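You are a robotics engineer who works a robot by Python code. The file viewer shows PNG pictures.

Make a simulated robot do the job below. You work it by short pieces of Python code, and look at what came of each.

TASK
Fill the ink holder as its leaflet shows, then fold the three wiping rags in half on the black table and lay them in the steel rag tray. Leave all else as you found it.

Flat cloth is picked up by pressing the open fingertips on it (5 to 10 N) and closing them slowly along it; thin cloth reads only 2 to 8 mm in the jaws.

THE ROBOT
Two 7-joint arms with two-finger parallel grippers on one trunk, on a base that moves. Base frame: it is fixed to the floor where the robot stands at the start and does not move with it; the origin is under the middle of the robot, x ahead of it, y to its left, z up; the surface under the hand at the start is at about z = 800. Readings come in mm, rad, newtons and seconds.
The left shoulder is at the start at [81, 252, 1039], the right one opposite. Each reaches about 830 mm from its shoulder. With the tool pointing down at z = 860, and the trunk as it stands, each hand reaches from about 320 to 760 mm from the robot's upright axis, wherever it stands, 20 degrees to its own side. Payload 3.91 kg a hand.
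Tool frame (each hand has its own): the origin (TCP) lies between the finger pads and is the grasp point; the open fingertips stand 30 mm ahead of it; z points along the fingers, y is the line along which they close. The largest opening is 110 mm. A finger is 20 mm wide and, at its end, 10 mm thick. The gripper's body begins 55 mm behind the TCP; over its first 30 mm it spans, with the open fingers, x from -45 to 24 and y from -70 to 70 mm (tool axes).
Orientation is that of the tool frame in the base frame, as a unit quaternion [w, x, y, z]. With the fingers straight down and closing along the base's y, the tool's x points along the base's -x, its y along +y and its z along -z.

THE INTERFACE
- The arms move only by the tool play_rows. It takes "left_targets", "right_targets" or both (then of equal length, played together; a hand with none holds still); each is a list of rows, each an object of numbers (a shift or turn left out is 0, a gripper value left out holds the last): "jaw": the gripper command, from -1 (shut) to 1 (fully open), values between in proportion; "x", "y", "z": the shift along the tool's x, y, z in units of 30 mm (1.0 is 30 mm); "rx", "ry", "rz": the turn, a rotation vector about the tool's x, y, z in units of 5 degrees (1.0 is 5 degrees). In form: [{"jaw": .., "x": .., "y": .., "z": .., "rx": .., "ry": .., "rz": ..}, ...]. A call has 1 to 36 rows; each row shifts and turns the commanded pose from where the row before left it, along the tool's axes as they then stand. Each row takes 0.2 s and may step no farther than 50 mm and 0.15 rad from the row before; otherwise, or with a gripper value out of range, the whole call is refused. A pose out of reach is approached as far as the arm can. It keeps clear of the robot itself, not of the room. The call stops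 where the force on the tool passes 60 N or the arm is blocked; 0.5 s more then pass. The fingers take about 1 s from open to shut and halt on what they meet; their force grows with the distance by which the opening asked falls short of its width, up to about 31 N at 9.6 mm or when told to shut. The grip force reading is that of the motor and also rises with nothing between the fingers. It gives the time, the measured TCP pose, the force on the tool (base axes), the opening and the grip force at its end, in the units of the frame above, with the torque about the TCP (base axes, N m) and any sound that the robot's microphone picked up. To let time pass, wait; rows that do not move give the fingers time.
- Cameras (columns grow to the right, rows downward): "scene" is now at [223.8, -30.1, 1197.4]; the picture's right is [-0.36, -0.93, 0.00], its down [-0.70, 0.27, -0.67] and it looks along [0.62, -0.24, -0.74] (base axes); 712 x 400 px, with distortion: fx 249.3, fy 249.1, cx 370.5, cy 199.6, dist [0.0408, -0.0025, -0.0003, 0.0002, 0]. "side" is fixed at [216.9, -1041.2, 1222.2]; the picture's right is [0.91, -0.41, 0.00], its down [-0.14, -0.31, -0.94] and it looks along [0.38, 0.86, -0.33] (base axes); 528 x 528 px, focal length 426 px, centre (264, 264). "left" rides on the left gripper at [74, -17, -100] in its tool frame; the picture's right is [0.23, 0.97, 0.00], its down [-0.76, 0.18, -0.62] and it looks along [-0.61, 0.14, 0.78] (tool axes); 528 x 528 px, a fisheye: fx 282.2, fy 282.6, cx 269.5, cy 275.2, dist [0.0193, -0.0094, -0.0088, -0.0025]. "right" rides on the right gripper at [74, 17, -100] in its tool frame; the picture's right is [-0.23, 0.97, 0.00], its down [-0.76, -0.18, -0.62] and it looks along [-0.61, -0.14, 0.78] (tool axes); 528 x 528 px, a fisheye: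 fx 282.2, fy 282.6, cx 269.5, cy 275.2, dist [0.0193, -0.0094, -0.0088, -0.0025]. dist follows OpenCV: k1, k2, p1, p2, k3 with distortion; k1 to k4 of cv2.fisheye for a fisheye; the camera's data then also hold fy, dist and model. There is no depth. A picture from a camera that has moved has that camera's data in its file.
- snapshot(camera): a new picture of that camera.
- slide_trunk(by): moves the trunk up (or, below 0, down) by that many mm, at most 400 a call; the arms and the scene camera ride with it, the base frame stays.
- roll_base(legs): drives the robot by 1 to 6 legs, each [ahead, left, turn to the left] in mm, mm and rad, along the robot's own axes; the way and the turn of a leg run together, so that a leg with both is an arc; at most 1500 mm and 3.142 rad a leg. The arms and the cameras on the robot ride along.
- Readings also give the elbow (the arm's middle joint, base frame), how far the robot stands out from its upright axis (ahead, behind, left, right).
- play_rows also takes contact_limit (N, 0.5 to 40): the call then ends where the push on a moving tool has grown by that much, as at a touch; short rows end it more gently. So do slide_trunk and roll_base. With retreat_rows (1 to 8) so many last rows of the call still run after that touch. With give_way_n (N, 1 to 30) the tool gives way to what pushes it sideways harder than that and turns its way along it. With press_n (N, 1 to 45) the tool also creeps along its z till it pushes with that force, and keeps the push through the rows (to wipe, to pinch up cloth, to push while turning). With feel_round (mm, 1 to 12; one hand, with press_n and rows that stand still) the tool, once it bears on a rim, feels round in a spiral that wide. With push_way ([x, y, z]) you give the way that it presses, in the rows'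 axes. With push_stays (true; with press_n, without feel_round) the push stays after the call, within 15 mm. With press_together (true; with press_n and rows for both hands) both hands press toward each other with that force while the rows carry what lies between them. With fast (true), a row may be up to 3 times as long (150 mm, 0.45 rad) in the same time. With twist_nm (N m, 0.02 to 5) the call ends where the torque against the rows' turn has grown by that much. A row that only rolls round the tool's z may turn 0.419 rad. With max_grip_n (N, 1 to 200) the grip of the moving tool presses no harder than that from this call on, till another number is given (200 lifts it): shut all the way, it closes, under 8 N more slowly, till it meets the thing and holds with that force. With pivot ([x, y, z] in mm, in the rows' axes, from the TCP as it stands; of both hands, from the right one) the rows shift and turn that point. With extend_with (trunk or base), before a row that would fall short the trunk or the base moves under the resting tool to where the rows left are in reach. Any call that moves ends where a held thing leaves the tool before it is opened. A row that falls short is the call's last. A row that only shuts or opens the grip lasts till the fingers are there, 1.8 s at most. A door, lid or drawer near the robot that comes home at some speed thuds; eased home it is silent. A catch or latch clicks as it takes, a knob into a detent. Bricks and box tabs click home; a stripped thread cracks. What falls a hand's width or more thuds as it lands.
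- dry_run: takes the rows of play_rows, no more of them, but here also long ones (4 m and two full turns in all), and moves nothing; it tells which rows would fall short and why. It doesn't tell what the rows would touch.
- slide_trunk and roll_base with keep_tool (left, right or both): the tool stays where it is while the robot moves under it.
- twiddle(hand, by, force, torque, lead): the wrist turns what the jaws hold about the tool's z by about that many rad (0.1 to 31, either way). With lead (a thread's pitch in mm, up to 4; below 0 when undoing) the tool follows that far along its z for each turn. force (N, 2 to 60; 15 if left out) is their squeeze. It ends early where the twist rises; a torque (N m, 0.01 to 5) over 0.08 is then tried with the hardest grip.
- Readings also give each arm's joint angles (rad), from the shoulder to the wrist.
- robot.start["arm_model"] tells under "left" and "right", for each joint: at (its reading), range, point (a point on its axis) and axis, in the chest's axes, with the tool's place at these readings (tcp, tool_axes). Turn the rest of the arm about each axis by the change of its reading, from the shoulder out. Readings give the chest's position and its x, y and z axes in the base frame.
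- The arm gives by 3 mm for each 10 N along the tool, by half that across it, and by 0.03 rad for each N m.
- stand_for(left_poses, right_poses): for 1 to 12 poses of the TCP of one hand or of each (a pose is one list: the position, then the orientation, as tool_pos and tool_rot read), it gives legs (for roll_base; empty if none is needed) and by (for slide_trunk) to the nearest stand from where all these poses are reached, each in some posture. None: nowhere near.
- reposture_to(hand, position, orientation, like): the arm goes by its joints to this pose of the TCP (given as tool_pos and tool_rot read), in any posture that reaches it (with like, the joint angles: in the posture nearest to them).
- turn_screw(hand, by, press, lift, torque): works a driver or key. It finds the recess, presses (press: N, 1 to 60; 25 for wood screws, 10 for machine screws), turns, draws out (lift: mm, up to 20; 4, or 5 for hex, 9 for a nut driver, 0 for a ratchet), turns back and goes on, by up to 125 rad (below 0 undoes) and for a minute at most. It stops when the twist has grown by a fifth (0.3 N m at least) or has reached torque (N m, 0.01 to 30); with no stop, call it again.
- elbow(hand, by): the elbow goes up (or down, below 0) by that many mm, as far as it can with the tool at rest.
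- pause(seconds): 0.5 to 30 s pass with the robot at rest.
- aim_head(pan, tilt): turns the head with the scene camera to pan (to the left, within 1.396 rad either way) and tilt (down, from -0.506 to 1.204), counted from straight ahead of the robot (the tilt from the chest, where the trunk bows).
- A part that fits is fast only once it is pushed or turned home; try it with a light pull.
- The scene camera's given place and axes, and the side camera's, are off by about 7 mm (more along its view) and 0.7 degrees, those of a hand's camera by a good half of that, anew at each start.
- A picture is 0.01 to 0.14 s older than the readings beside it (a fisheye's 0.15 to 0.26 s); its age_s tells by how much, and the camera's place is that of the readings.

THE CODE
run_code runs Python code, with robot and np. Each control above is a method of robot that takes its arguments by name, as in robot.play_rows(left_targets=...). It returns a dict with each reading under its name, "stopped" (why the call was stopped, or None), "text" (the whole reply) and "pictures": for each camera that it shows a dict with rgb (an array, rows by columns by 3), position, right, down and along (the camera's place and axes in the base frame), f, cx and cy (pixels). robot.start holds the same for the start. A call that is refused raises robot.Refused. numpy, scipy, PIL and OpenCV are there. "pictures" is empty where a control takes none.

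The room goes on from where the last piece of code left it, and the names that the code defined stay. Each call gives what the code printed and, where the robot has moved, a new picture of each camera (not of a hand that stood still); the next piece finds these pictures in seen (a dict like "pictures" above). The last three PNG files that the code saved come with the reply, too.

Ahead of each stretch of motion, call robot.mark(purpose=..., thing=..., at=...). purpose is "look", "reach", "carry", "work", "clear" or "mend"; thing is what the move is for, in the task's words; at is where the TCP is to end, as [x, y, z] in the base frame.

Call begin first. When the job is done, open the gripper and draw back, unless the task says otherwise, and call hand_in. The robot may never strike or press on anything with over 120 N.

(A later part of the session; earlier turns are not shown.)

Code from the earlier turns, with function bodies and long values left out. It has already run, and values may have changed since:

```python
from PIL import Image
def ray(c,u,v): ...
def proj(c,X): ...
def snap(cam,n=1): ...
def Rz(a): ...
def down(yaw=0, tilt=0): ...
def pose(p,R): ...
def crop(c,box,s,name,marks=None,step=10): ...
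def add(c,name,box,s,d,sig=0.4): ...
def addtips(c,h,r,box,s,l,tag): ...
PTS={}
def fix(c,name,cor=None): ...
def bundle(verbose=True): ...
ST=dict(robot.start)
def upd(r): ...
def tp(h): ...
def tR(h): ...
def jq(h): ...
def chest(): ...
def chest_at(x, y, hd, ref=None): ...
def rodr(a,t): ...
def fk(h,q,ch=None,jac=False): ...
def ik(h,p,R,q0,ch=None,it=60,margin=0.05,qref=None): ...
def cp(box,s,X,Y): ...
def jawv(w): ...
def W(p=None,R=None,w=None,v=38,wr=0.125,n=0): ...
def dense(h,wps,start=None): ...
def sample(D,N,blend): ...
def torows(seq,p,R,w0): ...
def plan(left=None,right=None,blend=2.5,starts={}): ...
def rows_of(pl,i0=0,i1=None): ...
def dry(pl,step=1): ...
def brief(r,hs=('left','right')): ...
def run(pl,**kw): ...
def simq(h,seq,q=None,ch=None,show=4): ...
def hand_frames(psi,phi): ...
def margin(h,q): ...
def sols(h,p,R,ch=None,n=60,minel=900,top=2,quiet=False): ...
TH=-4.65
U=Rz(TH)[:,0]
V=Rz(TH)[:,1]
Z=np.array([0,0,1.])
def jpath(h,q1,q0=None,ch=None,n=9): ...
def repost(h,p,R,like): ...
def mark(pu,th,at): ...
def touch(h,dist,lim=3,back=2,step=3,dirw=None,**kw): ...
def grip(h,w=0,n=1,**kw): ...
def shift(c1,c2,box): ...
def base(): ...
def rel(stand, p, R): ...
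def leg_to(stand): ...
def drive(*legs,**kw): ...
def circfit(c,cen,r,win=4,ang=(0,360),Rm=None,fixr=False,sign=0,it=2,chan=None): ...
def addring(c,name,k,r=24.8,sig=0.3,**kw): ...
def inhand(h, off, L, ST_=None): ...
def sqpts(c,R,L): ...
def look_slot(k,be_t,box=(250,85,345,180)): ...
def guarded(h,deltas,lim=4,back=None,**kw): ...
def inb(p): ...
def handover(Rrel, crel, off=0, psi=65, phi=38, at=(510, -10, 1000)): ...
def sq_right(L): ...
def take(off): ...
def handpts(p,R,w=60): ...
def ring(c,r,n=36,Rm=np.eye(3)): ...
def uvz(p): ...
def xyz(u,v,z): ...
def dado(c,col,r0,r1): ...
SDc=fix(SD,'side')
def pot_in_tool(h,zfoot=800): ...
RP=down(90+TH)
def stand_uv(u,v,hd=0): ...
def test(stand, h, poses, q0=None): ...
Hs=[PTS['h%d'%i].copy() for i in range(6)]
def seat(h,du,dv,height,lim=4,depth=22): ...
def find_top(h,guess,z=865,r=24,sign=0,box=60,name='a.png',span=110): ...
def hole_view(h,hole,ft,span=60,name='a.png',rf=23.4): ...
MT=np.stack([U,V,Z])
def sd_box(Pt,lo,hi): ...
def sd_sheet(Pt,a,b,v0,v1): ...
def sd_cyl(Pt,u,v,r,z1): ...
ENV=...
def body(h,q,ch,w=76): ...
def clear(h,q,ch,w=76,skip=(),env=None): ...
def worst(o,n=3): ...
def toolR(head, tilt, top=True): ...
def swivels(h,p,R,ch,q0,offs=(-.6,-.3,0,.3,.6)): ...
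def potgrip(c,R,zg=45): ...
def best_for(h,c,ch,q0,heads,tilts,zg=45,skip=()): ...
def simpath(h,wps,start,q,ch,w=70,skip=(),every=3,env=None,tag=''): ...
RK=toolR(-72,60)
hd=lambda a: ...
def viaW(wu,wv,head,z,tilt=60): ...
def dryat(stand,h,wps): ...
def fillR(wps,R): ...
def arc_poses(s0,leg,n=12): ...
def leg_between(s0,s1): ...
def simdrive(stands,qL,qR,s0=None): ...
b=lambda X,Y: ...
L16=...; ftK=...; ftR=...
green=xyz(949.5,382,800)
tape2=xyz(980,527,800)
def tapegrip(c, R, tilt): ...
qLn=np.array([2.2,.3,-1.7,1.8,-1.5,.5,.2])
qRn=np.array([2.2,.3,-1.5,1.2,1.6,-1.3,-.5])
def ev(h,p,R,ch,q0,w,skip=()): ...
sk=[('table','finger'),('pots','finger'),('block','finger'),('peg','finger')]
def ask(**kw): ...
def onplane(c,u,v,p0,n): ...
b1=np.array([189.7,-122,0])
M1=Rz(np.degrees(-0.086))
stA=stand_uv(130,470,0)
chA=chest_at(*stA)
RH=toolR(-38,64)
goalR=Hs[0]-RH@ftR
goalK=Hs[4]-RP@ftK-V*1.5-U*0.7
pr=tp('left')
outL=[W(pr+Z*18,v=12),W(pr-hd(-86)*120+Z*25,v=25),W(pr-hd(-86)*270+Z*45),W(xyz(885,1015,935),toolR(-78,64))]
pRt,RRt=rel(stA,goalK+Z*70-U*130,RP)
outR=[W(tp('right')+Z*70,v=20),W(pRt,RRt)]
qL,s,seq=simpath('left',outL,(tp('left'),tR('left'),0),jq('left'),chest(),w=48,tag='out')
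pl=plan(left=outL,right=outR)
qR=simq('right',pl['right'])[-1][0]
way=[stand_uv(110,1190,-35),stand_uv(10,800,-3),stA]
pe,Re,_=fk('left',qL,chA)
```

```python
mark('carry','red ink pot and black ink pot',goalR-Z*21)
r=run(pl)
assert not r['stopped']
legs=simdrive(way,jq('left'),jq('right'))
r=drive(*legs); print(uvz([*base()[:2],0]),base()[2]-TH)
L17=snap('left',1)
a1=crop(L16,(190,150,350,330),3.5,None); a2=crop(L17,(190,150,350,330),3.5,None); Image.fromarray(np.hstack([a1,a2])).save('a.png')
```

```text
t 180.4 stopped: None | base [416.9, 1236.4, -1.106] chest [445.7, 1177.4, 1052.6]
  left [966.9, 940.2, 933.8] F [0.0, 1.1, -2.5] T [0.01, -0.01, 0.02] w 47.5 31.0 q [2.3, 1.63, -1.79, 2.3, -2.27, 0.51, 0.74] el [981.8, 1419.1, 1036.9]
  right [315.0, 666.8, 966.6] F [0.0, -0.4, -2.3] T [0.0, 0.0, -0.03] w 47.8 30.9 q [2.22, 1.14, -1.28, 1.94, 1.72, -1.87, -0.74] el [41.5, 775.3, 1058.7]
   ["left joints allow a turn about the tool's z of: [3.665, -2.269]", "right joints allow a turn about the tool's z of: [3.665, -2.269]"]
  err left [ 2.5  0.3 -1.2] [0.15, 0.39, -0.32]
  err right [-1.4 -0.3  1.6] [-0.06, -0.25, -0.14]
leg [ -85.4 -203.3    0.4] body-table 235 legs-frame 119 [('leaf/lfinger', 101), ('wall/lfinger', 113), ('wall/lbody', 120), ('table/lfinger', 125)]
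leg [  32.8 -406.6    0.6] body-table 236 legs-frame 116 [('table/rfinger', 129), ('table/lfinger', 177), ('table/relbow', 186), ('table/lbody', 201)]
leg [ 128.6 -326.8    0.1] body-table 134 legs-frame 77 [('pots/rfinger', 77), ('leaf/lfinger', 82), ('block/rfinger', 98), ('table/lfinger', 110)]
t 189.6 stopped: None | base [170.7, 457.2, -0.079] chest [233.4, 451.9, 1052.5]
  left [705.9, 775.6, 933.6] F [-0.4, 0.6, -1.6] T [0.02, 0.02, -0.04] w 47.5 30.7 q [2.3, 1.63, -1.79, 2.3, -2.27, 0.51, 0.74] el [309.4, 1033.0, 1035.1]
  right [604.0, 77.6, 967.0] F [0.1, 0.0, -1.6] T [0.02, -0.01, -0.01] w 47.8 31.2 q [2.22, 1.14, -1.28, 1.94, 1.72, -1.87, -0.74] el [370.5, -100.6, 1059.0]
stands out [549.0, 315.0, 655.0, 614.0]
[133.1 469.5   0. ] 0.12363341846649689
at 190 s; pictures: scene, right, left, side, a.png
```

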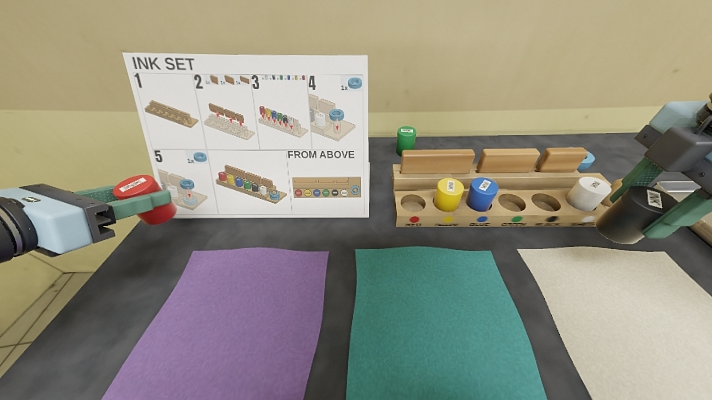

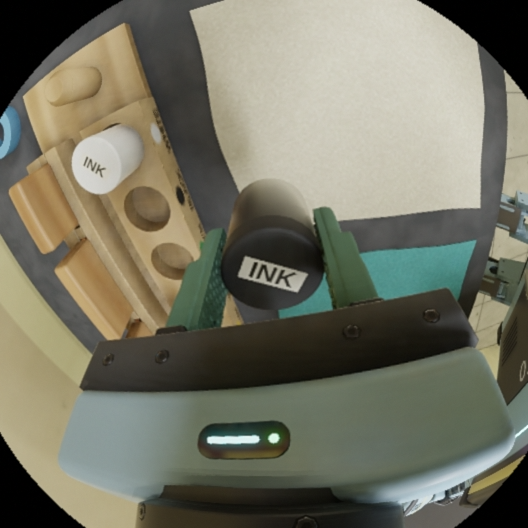

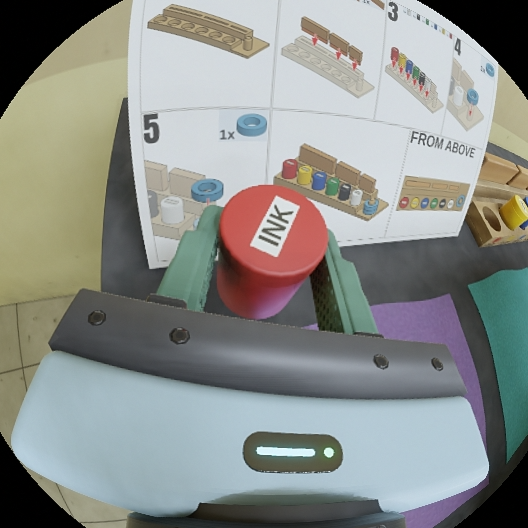

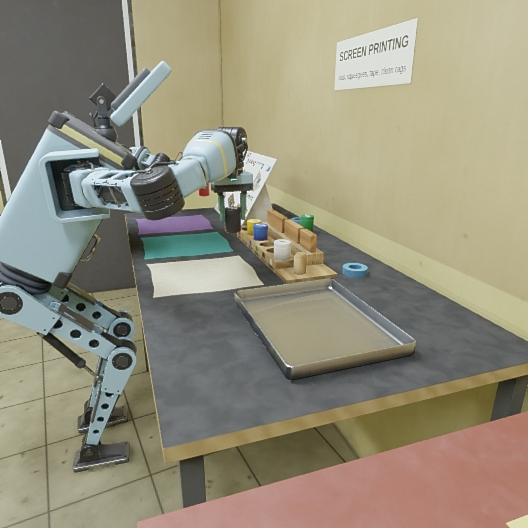

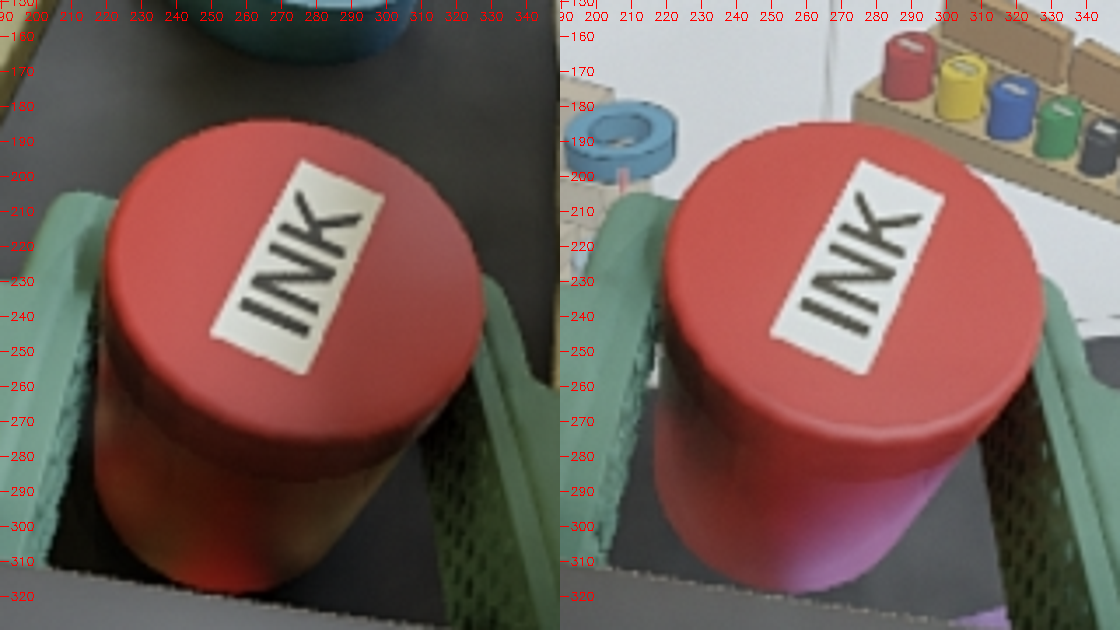

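```python
RH=toolR(-42,64); goalR=Hs[0]-RH@ftR
wl=[W(goalR+Z*48-hd(-42)*75,RH),W(goalR+Z*32-hd(-42)*8,v=20),W(goalR+Z*14,v=12),W(n=1)]
q,s,seq=simpath('left',wl,(tp('left'),tR('left'),0),jq('left'),chest(),w=48,skip=sk,tag='to hole')
pot=np.array([p+R@ftR+Z*32 for p,R,w in seq])@MT.T; print('pot-leaf',(np.minimum(ENV['leaf'](pot+[0,0,30]),ENV['leaf'](pot-[0,0,30]))-24).min().round())
pl=plan(left=wl,right=[W(goalK+Z*55-U*10,RP,v=20),W(goalK+Z*42,v=10),W(goalK+Z*16,v=7),W(n=1)])
d=dry(pl)
if 'short' not in d['text']:
    mark('carry','black ink pot',goalK-Z*21)
    r=run(pl)
    e=hole_view('right',Hs[4],ftK)
    L18=snap('left',3); L18c=fix(L18,'left'); f0=tp('left')+tR('left')@ftR
    crop(L18,(170,120,400,340),5,'c.png',proj(L18c,np.vstack([ring(Hs[0],25.5),ring(f0,23.4,72),ring(f0+Z*65,24,72),ring(Hs[1]+Z*43.5,24),[PTS['kFL'],PTS['bFL']]])))
```

```text
to hole 19 err 0.3 margins [0.67, 0.77, 0.76, 0.11, 0.16, 1.11, 1.66] q [2.14, 0.37, -1.73, 1.86, -2.71, 0.78, 1.31] el [ 533.  815. 1031.] [('squee/finger', 35), ('leaf/body', 52), ('block/body', 53), ('leaf/finger', 54), ('table/body', 84)]
pot-leaf 56.0
dry 19 rows: every row is in reach
t 193.5 stopped: None | base [170.9, 456.9, -0.079] chest [234.3, 452.7, 1054.3]
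  left [743.5, 338.9, 902.5] F [-0.1, 0.0, -2.2] T [0.02, -0.01, 0.0] w 47.5 30.9 q [2.13, 0.37, -1.71, 1.86, -2.7, 0.78, 1.3] el [596.3, 771.6, 1029.9]
  right [732.9, 64.9, 910.2] F [-0.6, -0.2, -2.7] T [0.01, -0.02, 0.0] w 47.8 31.0 q [2.13, 0.85, -1.36, 1.42, 1.53, -1.76, -1.0] el [450.2, -51.2, 1044.5]
   ["left joints allow a turn about the tool's z of: [4.887, -2.967]", "right joints allow a turn about the tool's z of: [4.014, -1.92]"]
  err left [ 0.5 -2.3  2.1] [-0.03, 0.03, -0.22]
  err right [ 1.2 -1.  -0.8] [0.16, -0.01, 0.19]
hole seen - model [-0.3 -1.6  0. ] 0.19 | foot seen - model [-0.1  1.3  0. ] 0.1 | foot - hole seen [ 0.8  0.7 15.2] model [ 0.6 -2.2 15.2]
at 194 s; pictures: scene, right, left, side, a.png, b.png, c.png
```

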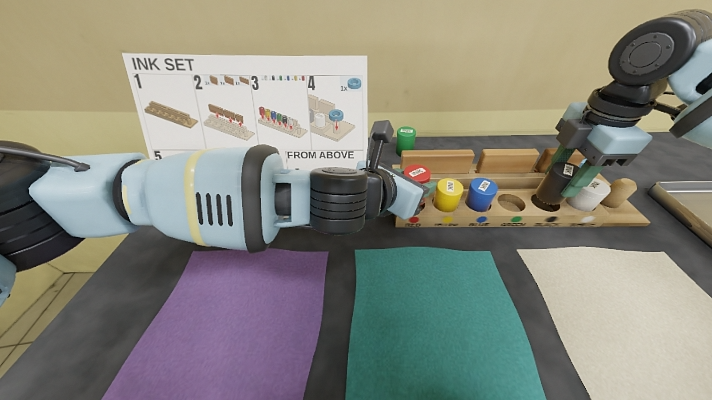

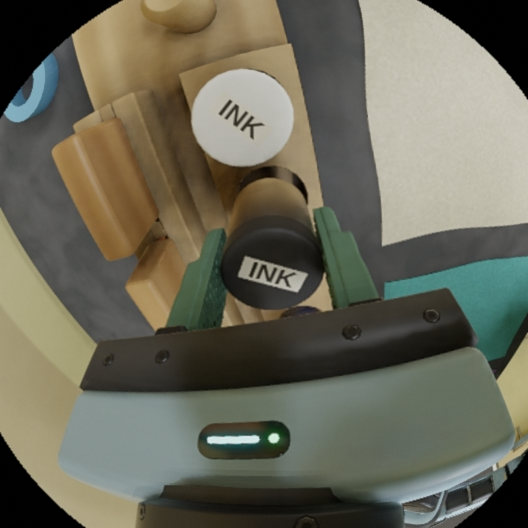

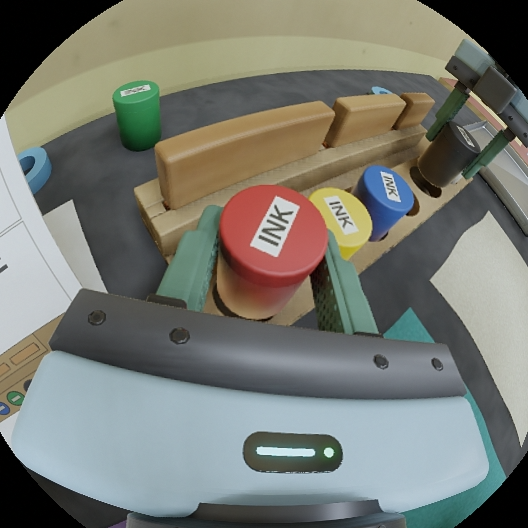

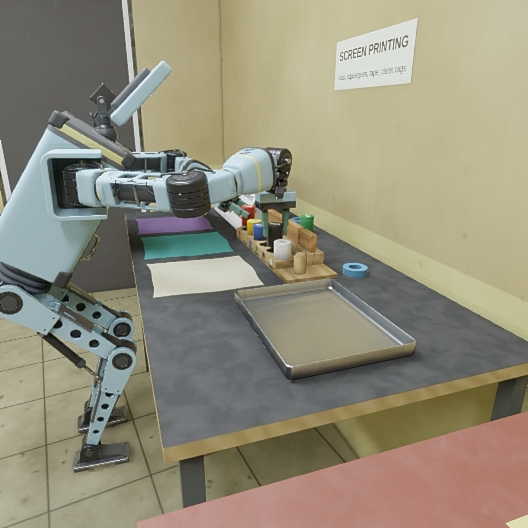

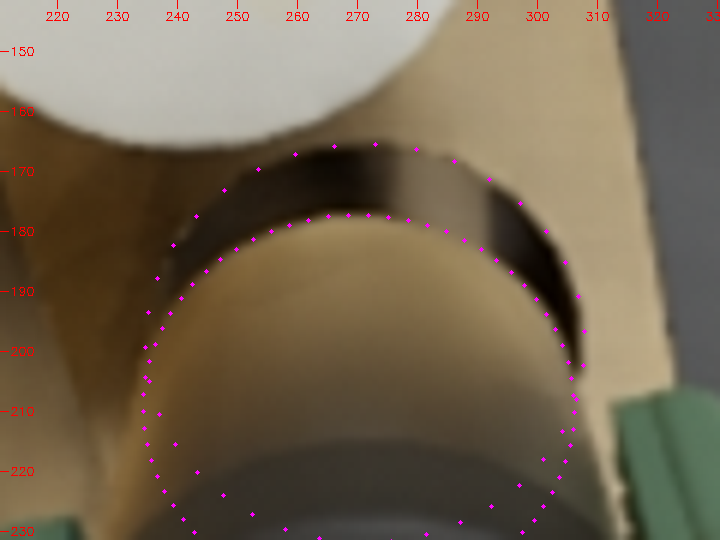

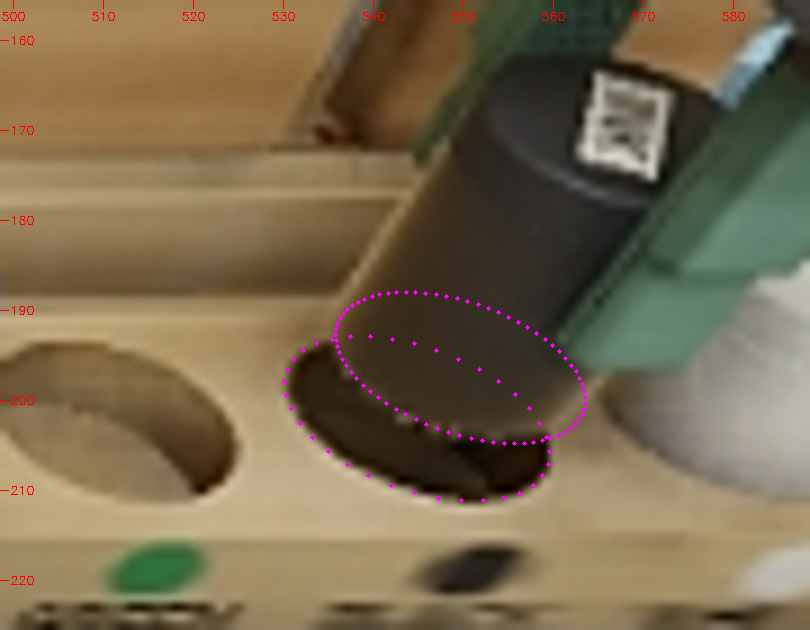

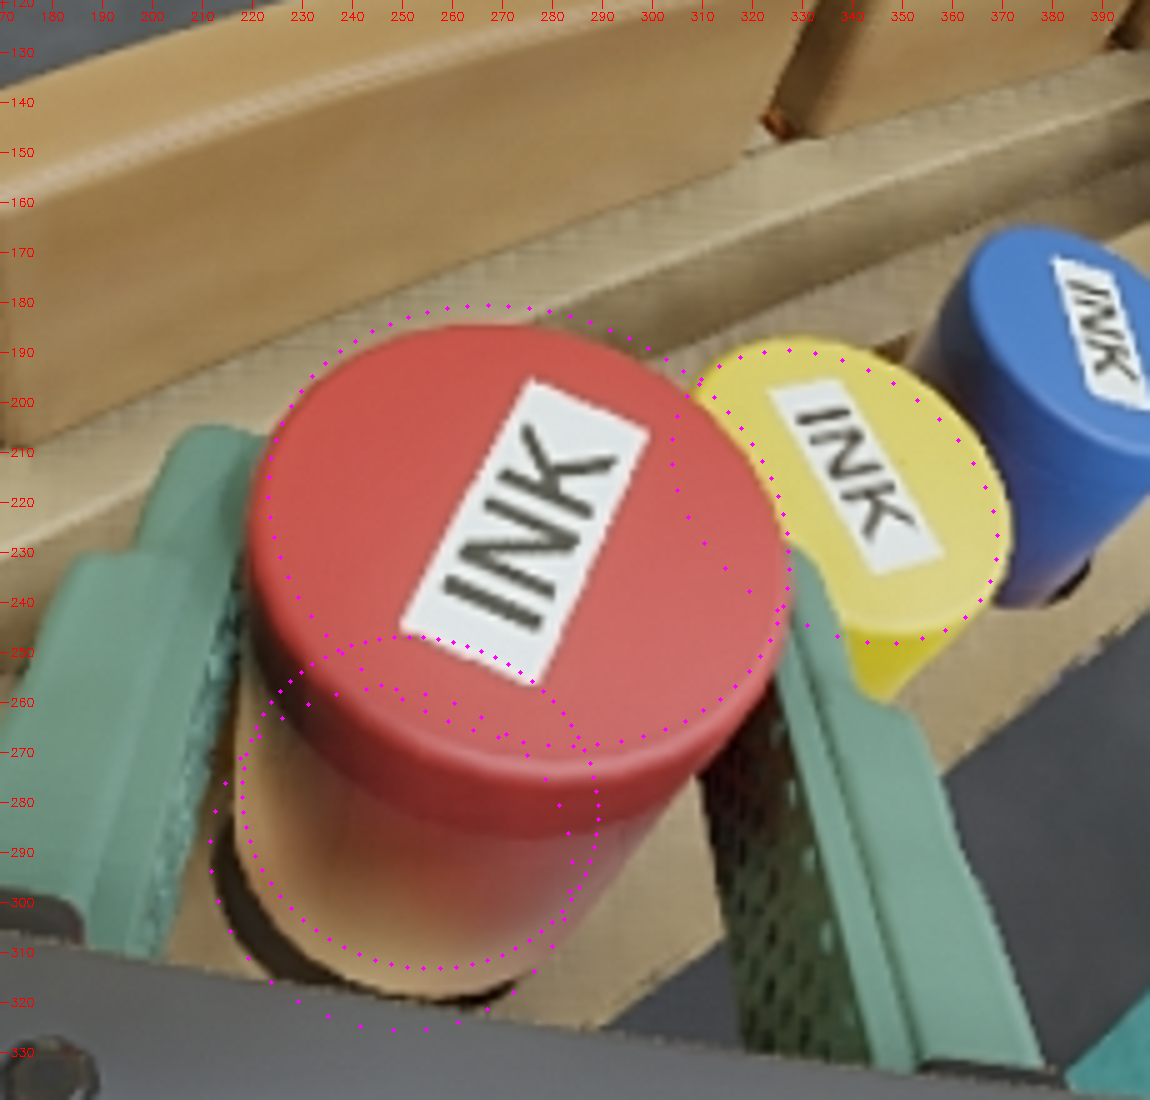

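```python
r=seat('right',-0.8,-0.2,15.2)
fz=(tp('right')+tR('right')@ftK)[2]; print('foot z',fz)
if fz<815:
    mark('clear','black ink pot',tp('right')+[0,0,55]); r=grip('right',68)
L19=snap('left',4); L19c=fix(L19,'left'); f0=tp('left')+tR('left')@ftR
for dz in(0,2,4,6): t=circfit(L19c,f0+Z*(65+dz),24,win=4,sign=0,it=3,ang=(-42+TH-80,-42+TH+80)); print('top',dz,uvz(t[0]-f0),round(t[1],2),round(t[2],2))
crop(L19,(200,260,310,335),12,'a.png',proj(L19c,np.vstack([ring(Hs[0],25.5,72),ring(f0,23.4,72),[PTS['kFL']]])))
crop(L19,(120,170,260,310),8,'b.png',proj(L19c,[PTS['bFL'],PTS['bBL'],PTS['s0']]))
print(uvz(f0-Hs[0]))
```

```text
t 196.4 stopped: stopped in row 12 (right hand): the force on the tool changed by as much as was asked; the commanded pose now lies on the row's line, as far along as the tool got | base [170.8, 456.9, -0.079] chest [234.1, 452.8, 1054.3]
  right [732.8, 64.8, 873.7] F [0.5, -0.4, 1.2] T [0.01, 0.05, 0.0] w 47.8 30.6 q [2.06, 0.86, -1.36, 1.44, 1.5, -1.7, -1.0] el [447.2, -54.8, 1028.4]
   ["right joints allow a turn about the tool's z of: [4.014, -1.92]", "stopped in row 12 (right hand): the force on the tool changed by as much as was asked; the commanded pose now lies on the row's line, as far along as the tool got"]
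foot z 810.9022805996015
t 196.9 stopped: None | base [170.9, 456.9, -0.079] chest [234.2, 452.8, 1054.3]
  right [732.8, 64.7, 873.6] F [0.2, -0.3, 0.1] T [-0.02, 0.04, 0.02] w 67.9 0.1 q [2.06, 0.86, -1.36, 1.44, 1.5, -1.7, -1.0] el [447.2, -54.8, 1028.4]
   ["right joints allow a turn about the tool's z of: [4.014, -1.92]"]
top 0 [-2.1  2.3 65. ] 24.38 0.1
top 2 [-2.9  3.5 67. ] 23.9 0.09
top 4 [-2.5  0.8 69. ] 26.96 0.35
top 6 [ 1.6 -5.  71. ] 21.39 0.35
[ 0.7 -2.2 16. ]
at 197 s; pictures: scene, right, side, a.png, b.png
```

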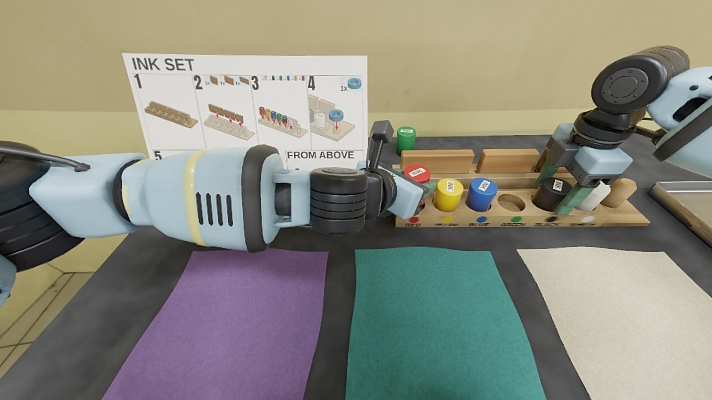

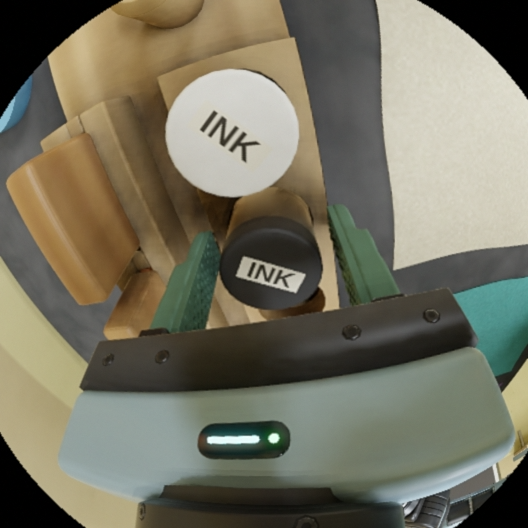

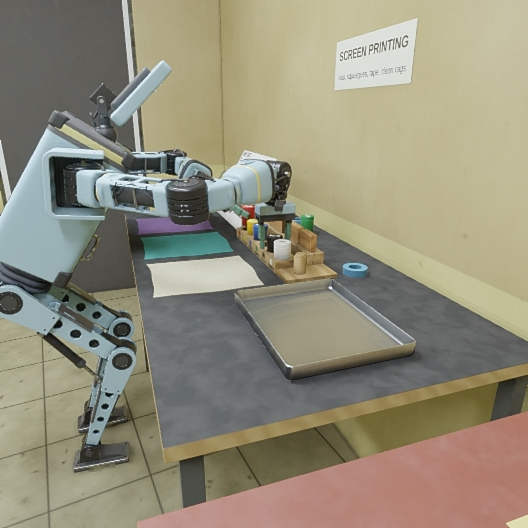

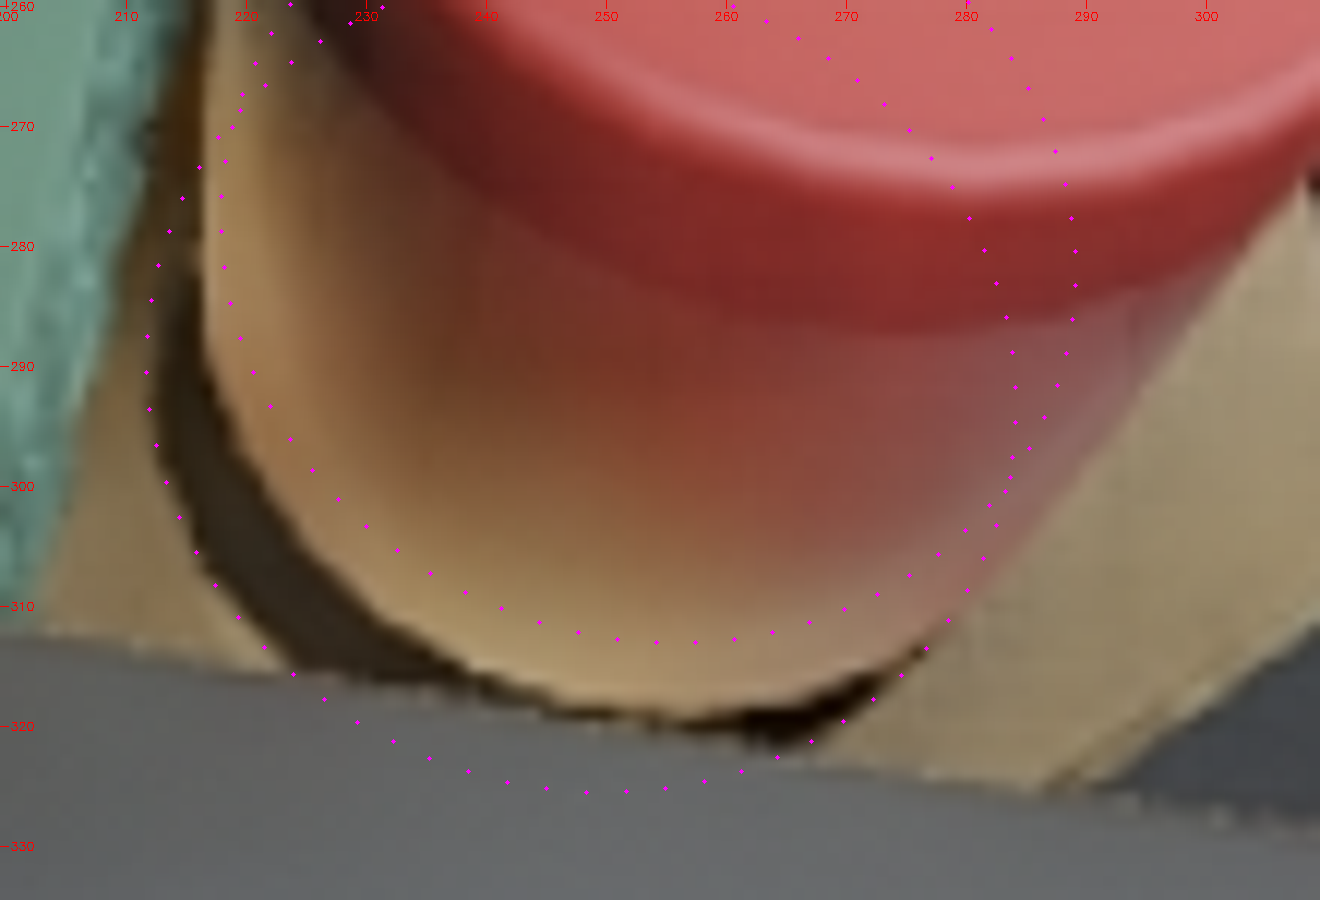

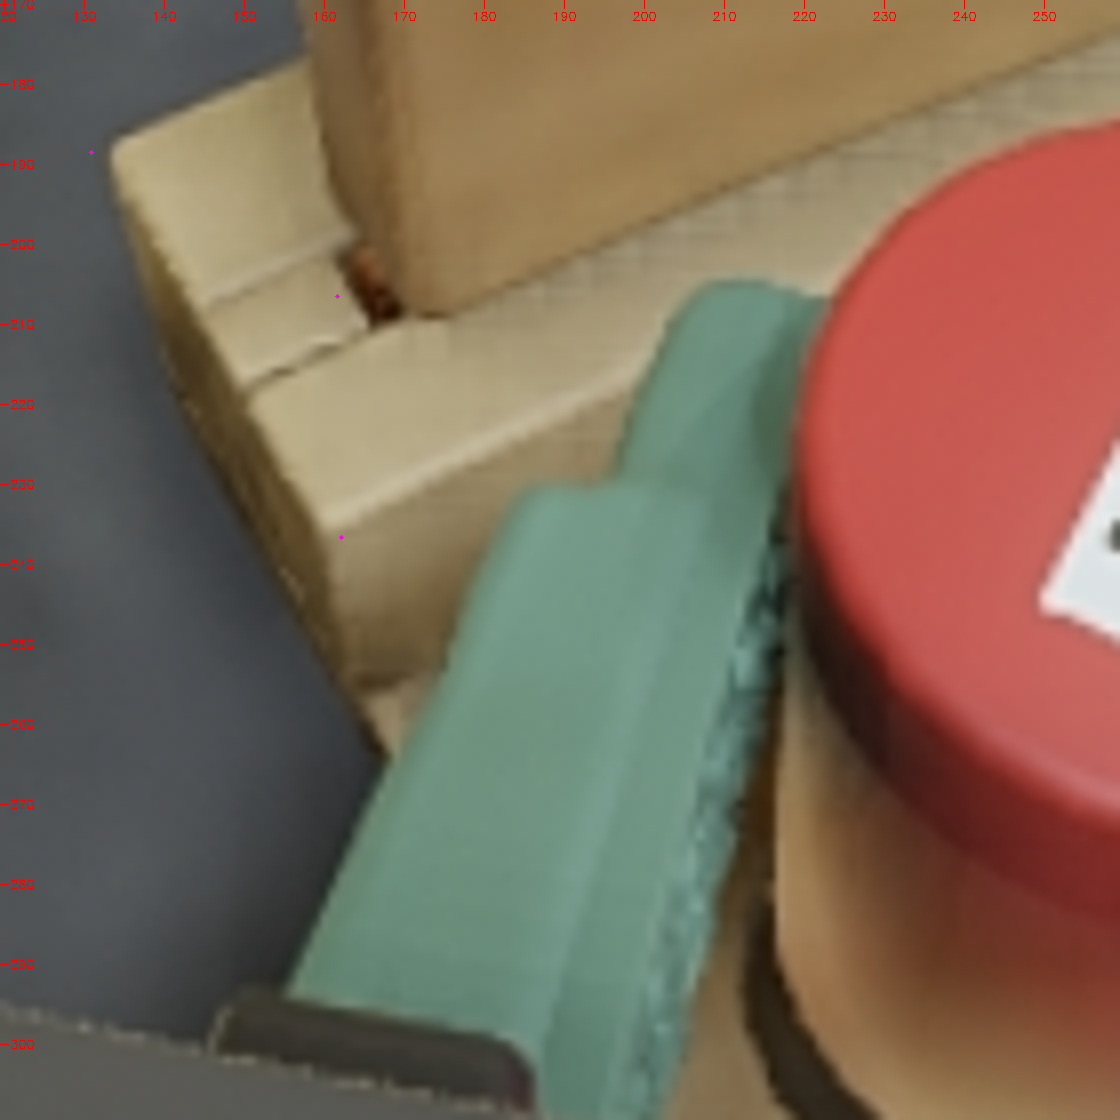

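```python
f,rr,e=circfit(L19c,f0+uvz([0,0,0])+xyz(-2.7,3.2,1),23.4,win=2,sign=0,it=3,fixr=True,ang=(138+TH-75,138+TH-5)); print('foot - hole',uvz(f-Hs[0]),e)
mark('carry','red ink pot',goalR-Z*21)
r=seat('left',2.3,-0.9,17)
fz=(tp('left')+tR('left')@ftR)[2]; print('foot z',fz)
```

```text
foot - hole [-1.9  0.6 17. ] 0.10114745674551884
t 199.7 stopped: stopped in row 12 (left hand): the force on the tool changed by as much as was asked; the commanded pose now lies on the row's line, as far along as the tool got | base [170.9, 456.9, -0.079] chest [234.0, 452.8, 1054.8]
  left [743.8, 339.0, 864.6] F [0.8, 0.0, 0.4] T [0.05, -0.06, 0.0] w 47.5 30.8 q [2.04, 0.36, -1.72, 1.82, -2.8, 0.76, 1.31] el [594.5, 764.4, 1001.4]
   ["left joints allow a turn about the tool's z of: [4.538, -2.967]", "stopped in row 12 (left hand): the force on the tool changed by as much as was asked; the commanded pose now lies on the row's line, as far along as the tool got"]
foot z 810.3745776660592
at 200 s; pictures: scene, left, side
```

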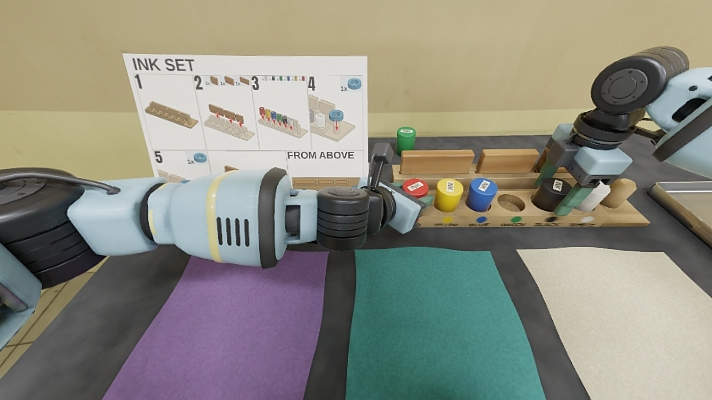

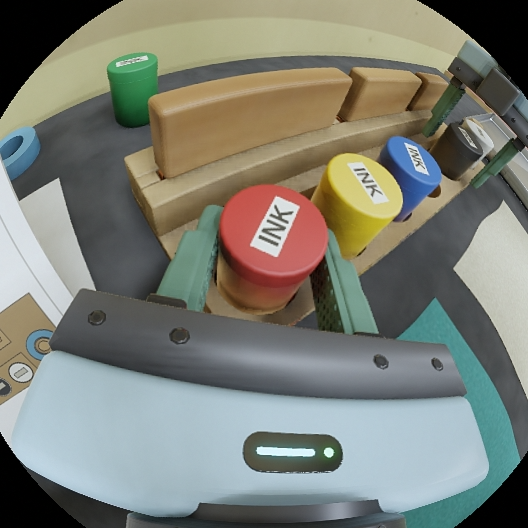

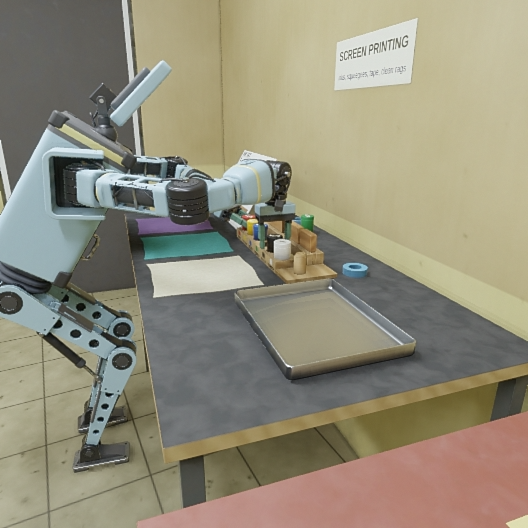

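```python
mark('clear','red ink pot',inb([400,300,1000]))
r=grip('left',60)
st3=stand_uv(190,505,22); ch3=chest_at(*st3)
RG=toolR(55,10,False); pg=potgrip(green,RG,47)
Pg=pg+Z*100-hd(55)*25
p_,R_=rel(st3,Pg,RG)
p0=tp('left')
wl=[W(p0-hd(-42)*55+Z*25,v=22),W(inb([480,150,960]),down(TH+75,20),wr=.14),W(inb([400,300,1000]),down(TH),wr=.14)]
wr=[W(tp('right')+Z*62,v=20),W(p_,R_,76,v=20)]
qL,s,_=simpath('left',wl,(p0,tR('left'),60),jq('left'),chest(),w=60,skip=sk,tag='L')
qR,s,_=simpath('right',wr,(tp('right'),tR('right'),68),jq('right'),chest(),w=70,skip=[('pots','finger'),('block','finger')],tag='R')
pl=plan(left=wl,right=wr); d=dry(pl)
legs=simdrive([st3],qL,qR)
q,s,_=simpath('right',[W(pg+Z*50),W(pg)],(Pg,RG,76),qR,ch3,w=76,skip=[('table','finger')],tag='green')
```

```text
t 200.3 stopped: None | base [170.8, 456.9, -0.079] chest [234.0, 452.8, 1054.8]
  left [743.8, 339.0, 864.6] F [-0.5, -0.4, -0.3] T [0.02, -0.04, -0.01] w 59.8 0.1 q [2.04, 0.36, -1.72, 1.82, -2.8, 0.76, 1.31] el [594.5, 764.4, 1001.4]
   ["left joints allow a turn about the tool's z of: [4.538, -2.967]"]
L 28 err 0.1 margins [0.05, 0.77, 0.48, 0.35, 0.06, 0.35, 0.85] q [2.92, 1.13, -1.96, 2.16, -1.14, 1.65, -2.15] el [ 343. 1011. 1152.] [('squee/finger', 33), ('block/body', 35), ('leaf/finger', 36), ('leaf/body', 37), ('table/body', 50)]
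R 14 err 0.3 margins [0.78, 1.25, 1.2, 1.07, 1.32, 0.21, 1.99] q [2.19, 0.86, -1.27, 1.16, 1.51, -1.71, -0.28] el [ 451.  -16. 1062.] [('squee/finger', 18), ('squee/body', 35), ('table/finger', 44), ('pots/body', 55), ('squee/wrist', 78)]
dry 28 rows: every row is in reach
leg [63.  24.3  0.4] body-table 21 legs-frame 113 [('squee/rfinger', 26), ('wall/rbody', 45), ('pots/rfinger', 50), ('wall/rfinger', 66)]
green 6 err 0.3 margins [0.77, 1.23, 1.26, 1.1, 1.35, 0.3, 2.72] q [2.04, 0.83, -1.31, 1.14, 1.47, -1.53, -0.28] el [ 672.  184. 1018.] [('wall/body', 33), ('wall/finger', 53), ('squee/cam', 54), ('squee/body', 58), ('pots/elbow', 59)]
at 200 s; pictures: scene, left, side
```

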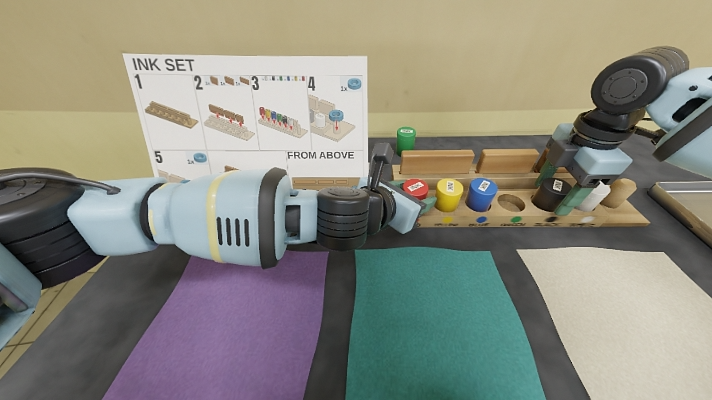

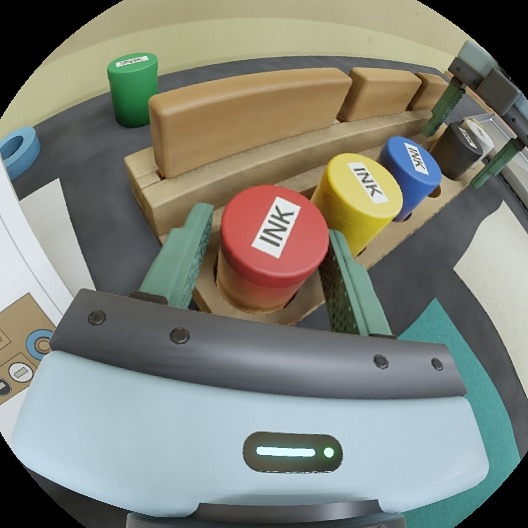

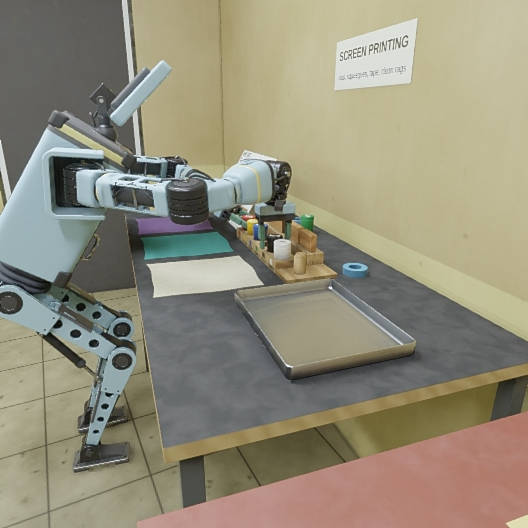

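```python
st3=stand_uv(182,505,22); ch3=chest_at(*st3)
Pg=pg+Z*108-hd(55)*25; p_,R_=rel(st3,Pg,RG)
wr=[W(tp('right')+Z*80,v=20),W(p_,R_,76,v=20)]
pl=plan(left=wl,right=wr); d=dry(pl)
if 'short' not in d['text']:
    r=run(pl)
    mark('reach','green ink pot',pg)
    legs=simdrive([st3],jq('left'),jq('right'))
    r=drive(*legs); print(uvz([*base()[:2],0]),base()[2]-TH,uvz(tp('right')))
    upd(robot.aim_head(pan=-0.85,tilt=0.75))
    gr=find_top('right',green,65.3+800)
    print(uvz(gr),worst(clear('right',jq('right'),chest()),4))
```

```text
dry 28 rows: every row is in reach
t 206.4 stopped: None | base [170.8, 456.9, -0.079] chest [233.0, 452.7, 1055.1]
  left [594.4, 723.7, 1000.4] F [0.8, -0.7, 0.0] T [0.02, 0.05, -0.03] w 59.8 0.1 q [2.71, 1.14, -1.72, 2.15, -1.18, 1.74, -2.12] el [435.6, 979.2, 1126.4]
  right [776.1, -9.2, 975.3] F [-1.1, -0.4, -0.4] T [-0.03, 0.0, 0.0] w 75.7 0.1 q [2.22, 0.83, -1.27, 1.1, 1.5, -1.73, -0.31] el [456.8, -47.1, 1067.1]
   ["left joints allow a turn about the tool's z of: [0.873, -5.061]", "right joints allow a turn about the tool's z of: [3.316, -2.618]"]
  err left [ 1.2 -0.7  0.4] [0.11, -0.12, 0.06]
  err right [-1.7  0.1  2.6] [0.16, 0.1, 0.01]
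leg [55.1 25.9  0.4] body-table 29 legs-frame 116 [('squee/rfinger', 36), ('wall/rbody', 45), ('pots/rfinger', 62), ('wall/rfinger', 67)]
t 208.3 stopped: None | base [220.5, 488.8, 0.301] chest [281.2, 507.5, 1054.6]
  left [516.9, 895.0, 1000.1] F [0.3, 0.3, 0.2] T [0.01, 0.03, 0.01] w 59.8 0.0 q [2.71, 1.14, -1.72, 2.15, -1.18, 1.74, -2.12] el [272.0, 1072.4, 1128.1]
  right [956.7, 280.8, 974.9] F [-0.3, 1.0, 0.2] T [0.03, 0.02, 0.02] w 75.7 0.1 q [2.22, 0.83, -1.27, 1.1, 1.5, -1.73, -0.31] el [671.4, 126.5, 1070.0]
stands out [685.0, 315.0, 612.0, 550.0]
[180.1 505.1   0. ] 21.896029633437777 [930.8 357.4 974.9]
top [974.6 303.5 865.3] moved [-2.7 -0.3  0. ] fit 0.11
[946.8 381.5 865.3] [('wall/body', 49), ('wall/finger', 70), ('leaf/body', 72), ('squee/finger', 81)]
at 210 s; pictures: scene, right, left, side, a.png
```

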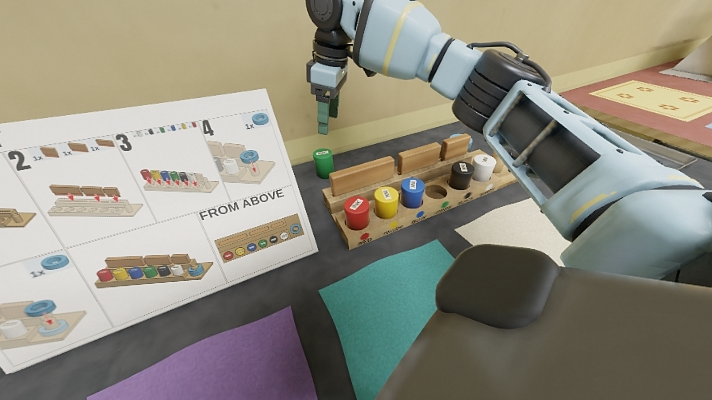

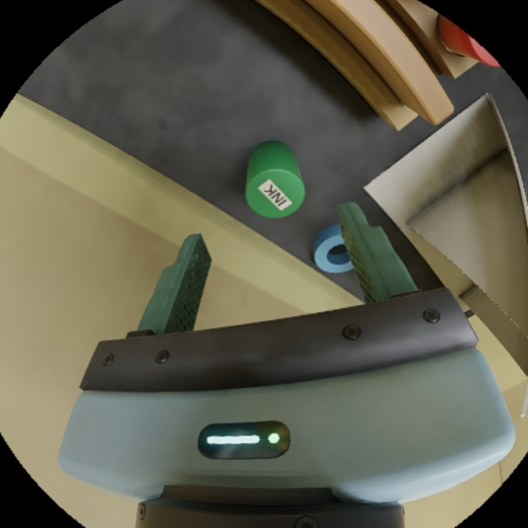

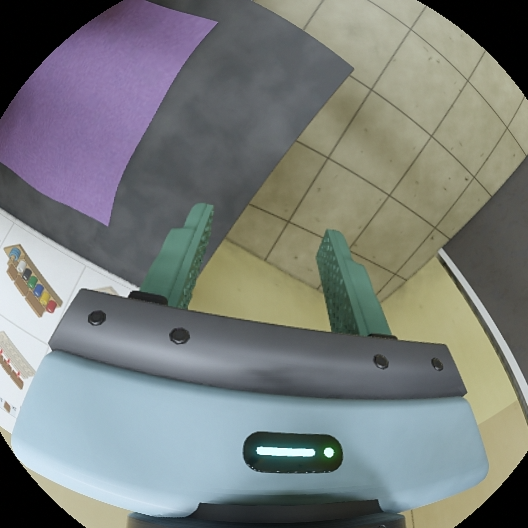

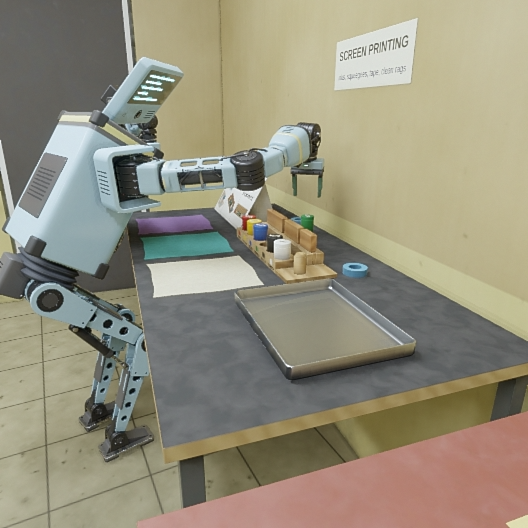

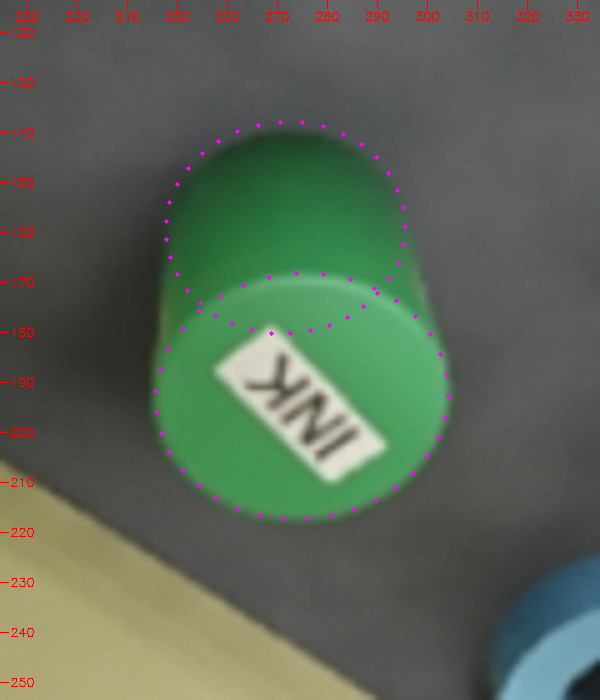

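```python
green=np.array([gr[0],gr[1],800])+hd(55)*1.0; pg=potgrip(green,RG,47)
r=run(plan(right=[W(pg+Z*50-hd(55)*3,RG,v=22),W(pg,v=15)],blend=2))
r=grip('right',0); assert 45<ST['right_gripper_width']<51
ft=tR('right').T@(green-tp('right')); ft[1]=0; print(ft)
RGh=toolR(90,10,False); hole=Hs[3]; goal=hole-RGh@ft-V*1.0-U*0.7
mark('carry','green ink pot',goal-Z*21)
p0=tp('right')
wr=[W(p0+Z*128-V*15,v=25),W(goal+Z*95+U*5,RGh),W(goal+Z*50,v=18),W(goal+Z*16,v=12),W(n=1)]
q,s,seq=simpath('right',wr,(p0,tR('right'),0),jq('right'),chest(),w=48,skip=[('table','finger'),('pots','finger'),('block','finger')],tag='green')
pot=np.array([p+R@ft for p,R,w in seq])@MT.T; print('pot-squee',min(ENV['squee'](pot+[du,0,0]).min() for du in(-24,0,24)).round())
pl={'right':seq}; d=dry(pl)
if 'short' not in d['text']:
    r=run(pl)
    e=hole_view('right',hole,ft)
```

```text
t 212.0 stopped: None | base [220.6, 488.9, 0.301] chest [281.3, 507.4, 1054.6]
  right [974.7, 302.1, 865.0] F [0.6, 0.0, 0.1] T [0.0, 0.03, 0.02] w 75.7 0.1 q [2.02, 0.79, -1.27, 1.07, 1.44, -1.54, -0.32] el [678.1, 140.8, 1019.4]
   ["right joints allow a turn about the tool's z of: [3.316, -2.618]"]
  err right [1.4 0.2 0.3] [-0.05, 0.09, -0.1]
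t 213.1 stopped: None | base [220.6, 488.9, 0.301] chest [281.3, 507.4, 1054.6]
  right [974.6, 302.2, 865.0] F [0.4, -0.3, 0.4] T [-0.01, -0.01, 0.01] w 47.7 31.1 q [2.02, 0.79, -1.27, 1.07, 1.44, -1.54, -0.32] el [678.1, 140.8, 1019.4]
   ["right joints allow a turn about the tool's z of: [3.316, -2.618]"]
[ 9.2  0.  64.4]
green 22 err 0.3 margins [0.74, 0.89, 1.3, 0.55, 1.03, 0.16, 2.12] q [2.0, 1.67, -1.26, 1.96, 1.78, -1.61, -0.88] el [ 468.  -11. 1054.] [('squee/finger', 31), ('wall/body', 33), ('squee/cam', 58), ('squee/body', 59), ('pots/elbow', 63)]
pot-squee 29.0
dry 22 rows: every row is in reach
t 217.7 stopped: None | base [220.6, 488.9, 0.301] chest [281.3, 507.3, 1054.9]
  right [736.7, 130.0, 910.5] F [-0.1, 0.6, -1.1] T [0.03, 0.02, 0.0] w 47.1 30.9 q [1.98, 1.68, -1.25, 1.96, 1.78, -1.59, -0.88] el [462.7, -49.4, 1055.6]
   ["right joints allow a turn about the tool's z of: [3.84, -2.094]"]
  err right [-0.2  0.5 -2.7] [0.31, -0.16, -0.16]
hole seen - model [-0.3 -1.7  0. ] 0.26 | foot seen - model [ 1.1 -0.5  0. ] 0.11 | foot - hole seen [ 0.6  1.1 13.3] model [-0.8 -0.2 13.3]
at 218 s; pictures: scene, right, side, a.png, b.png
```

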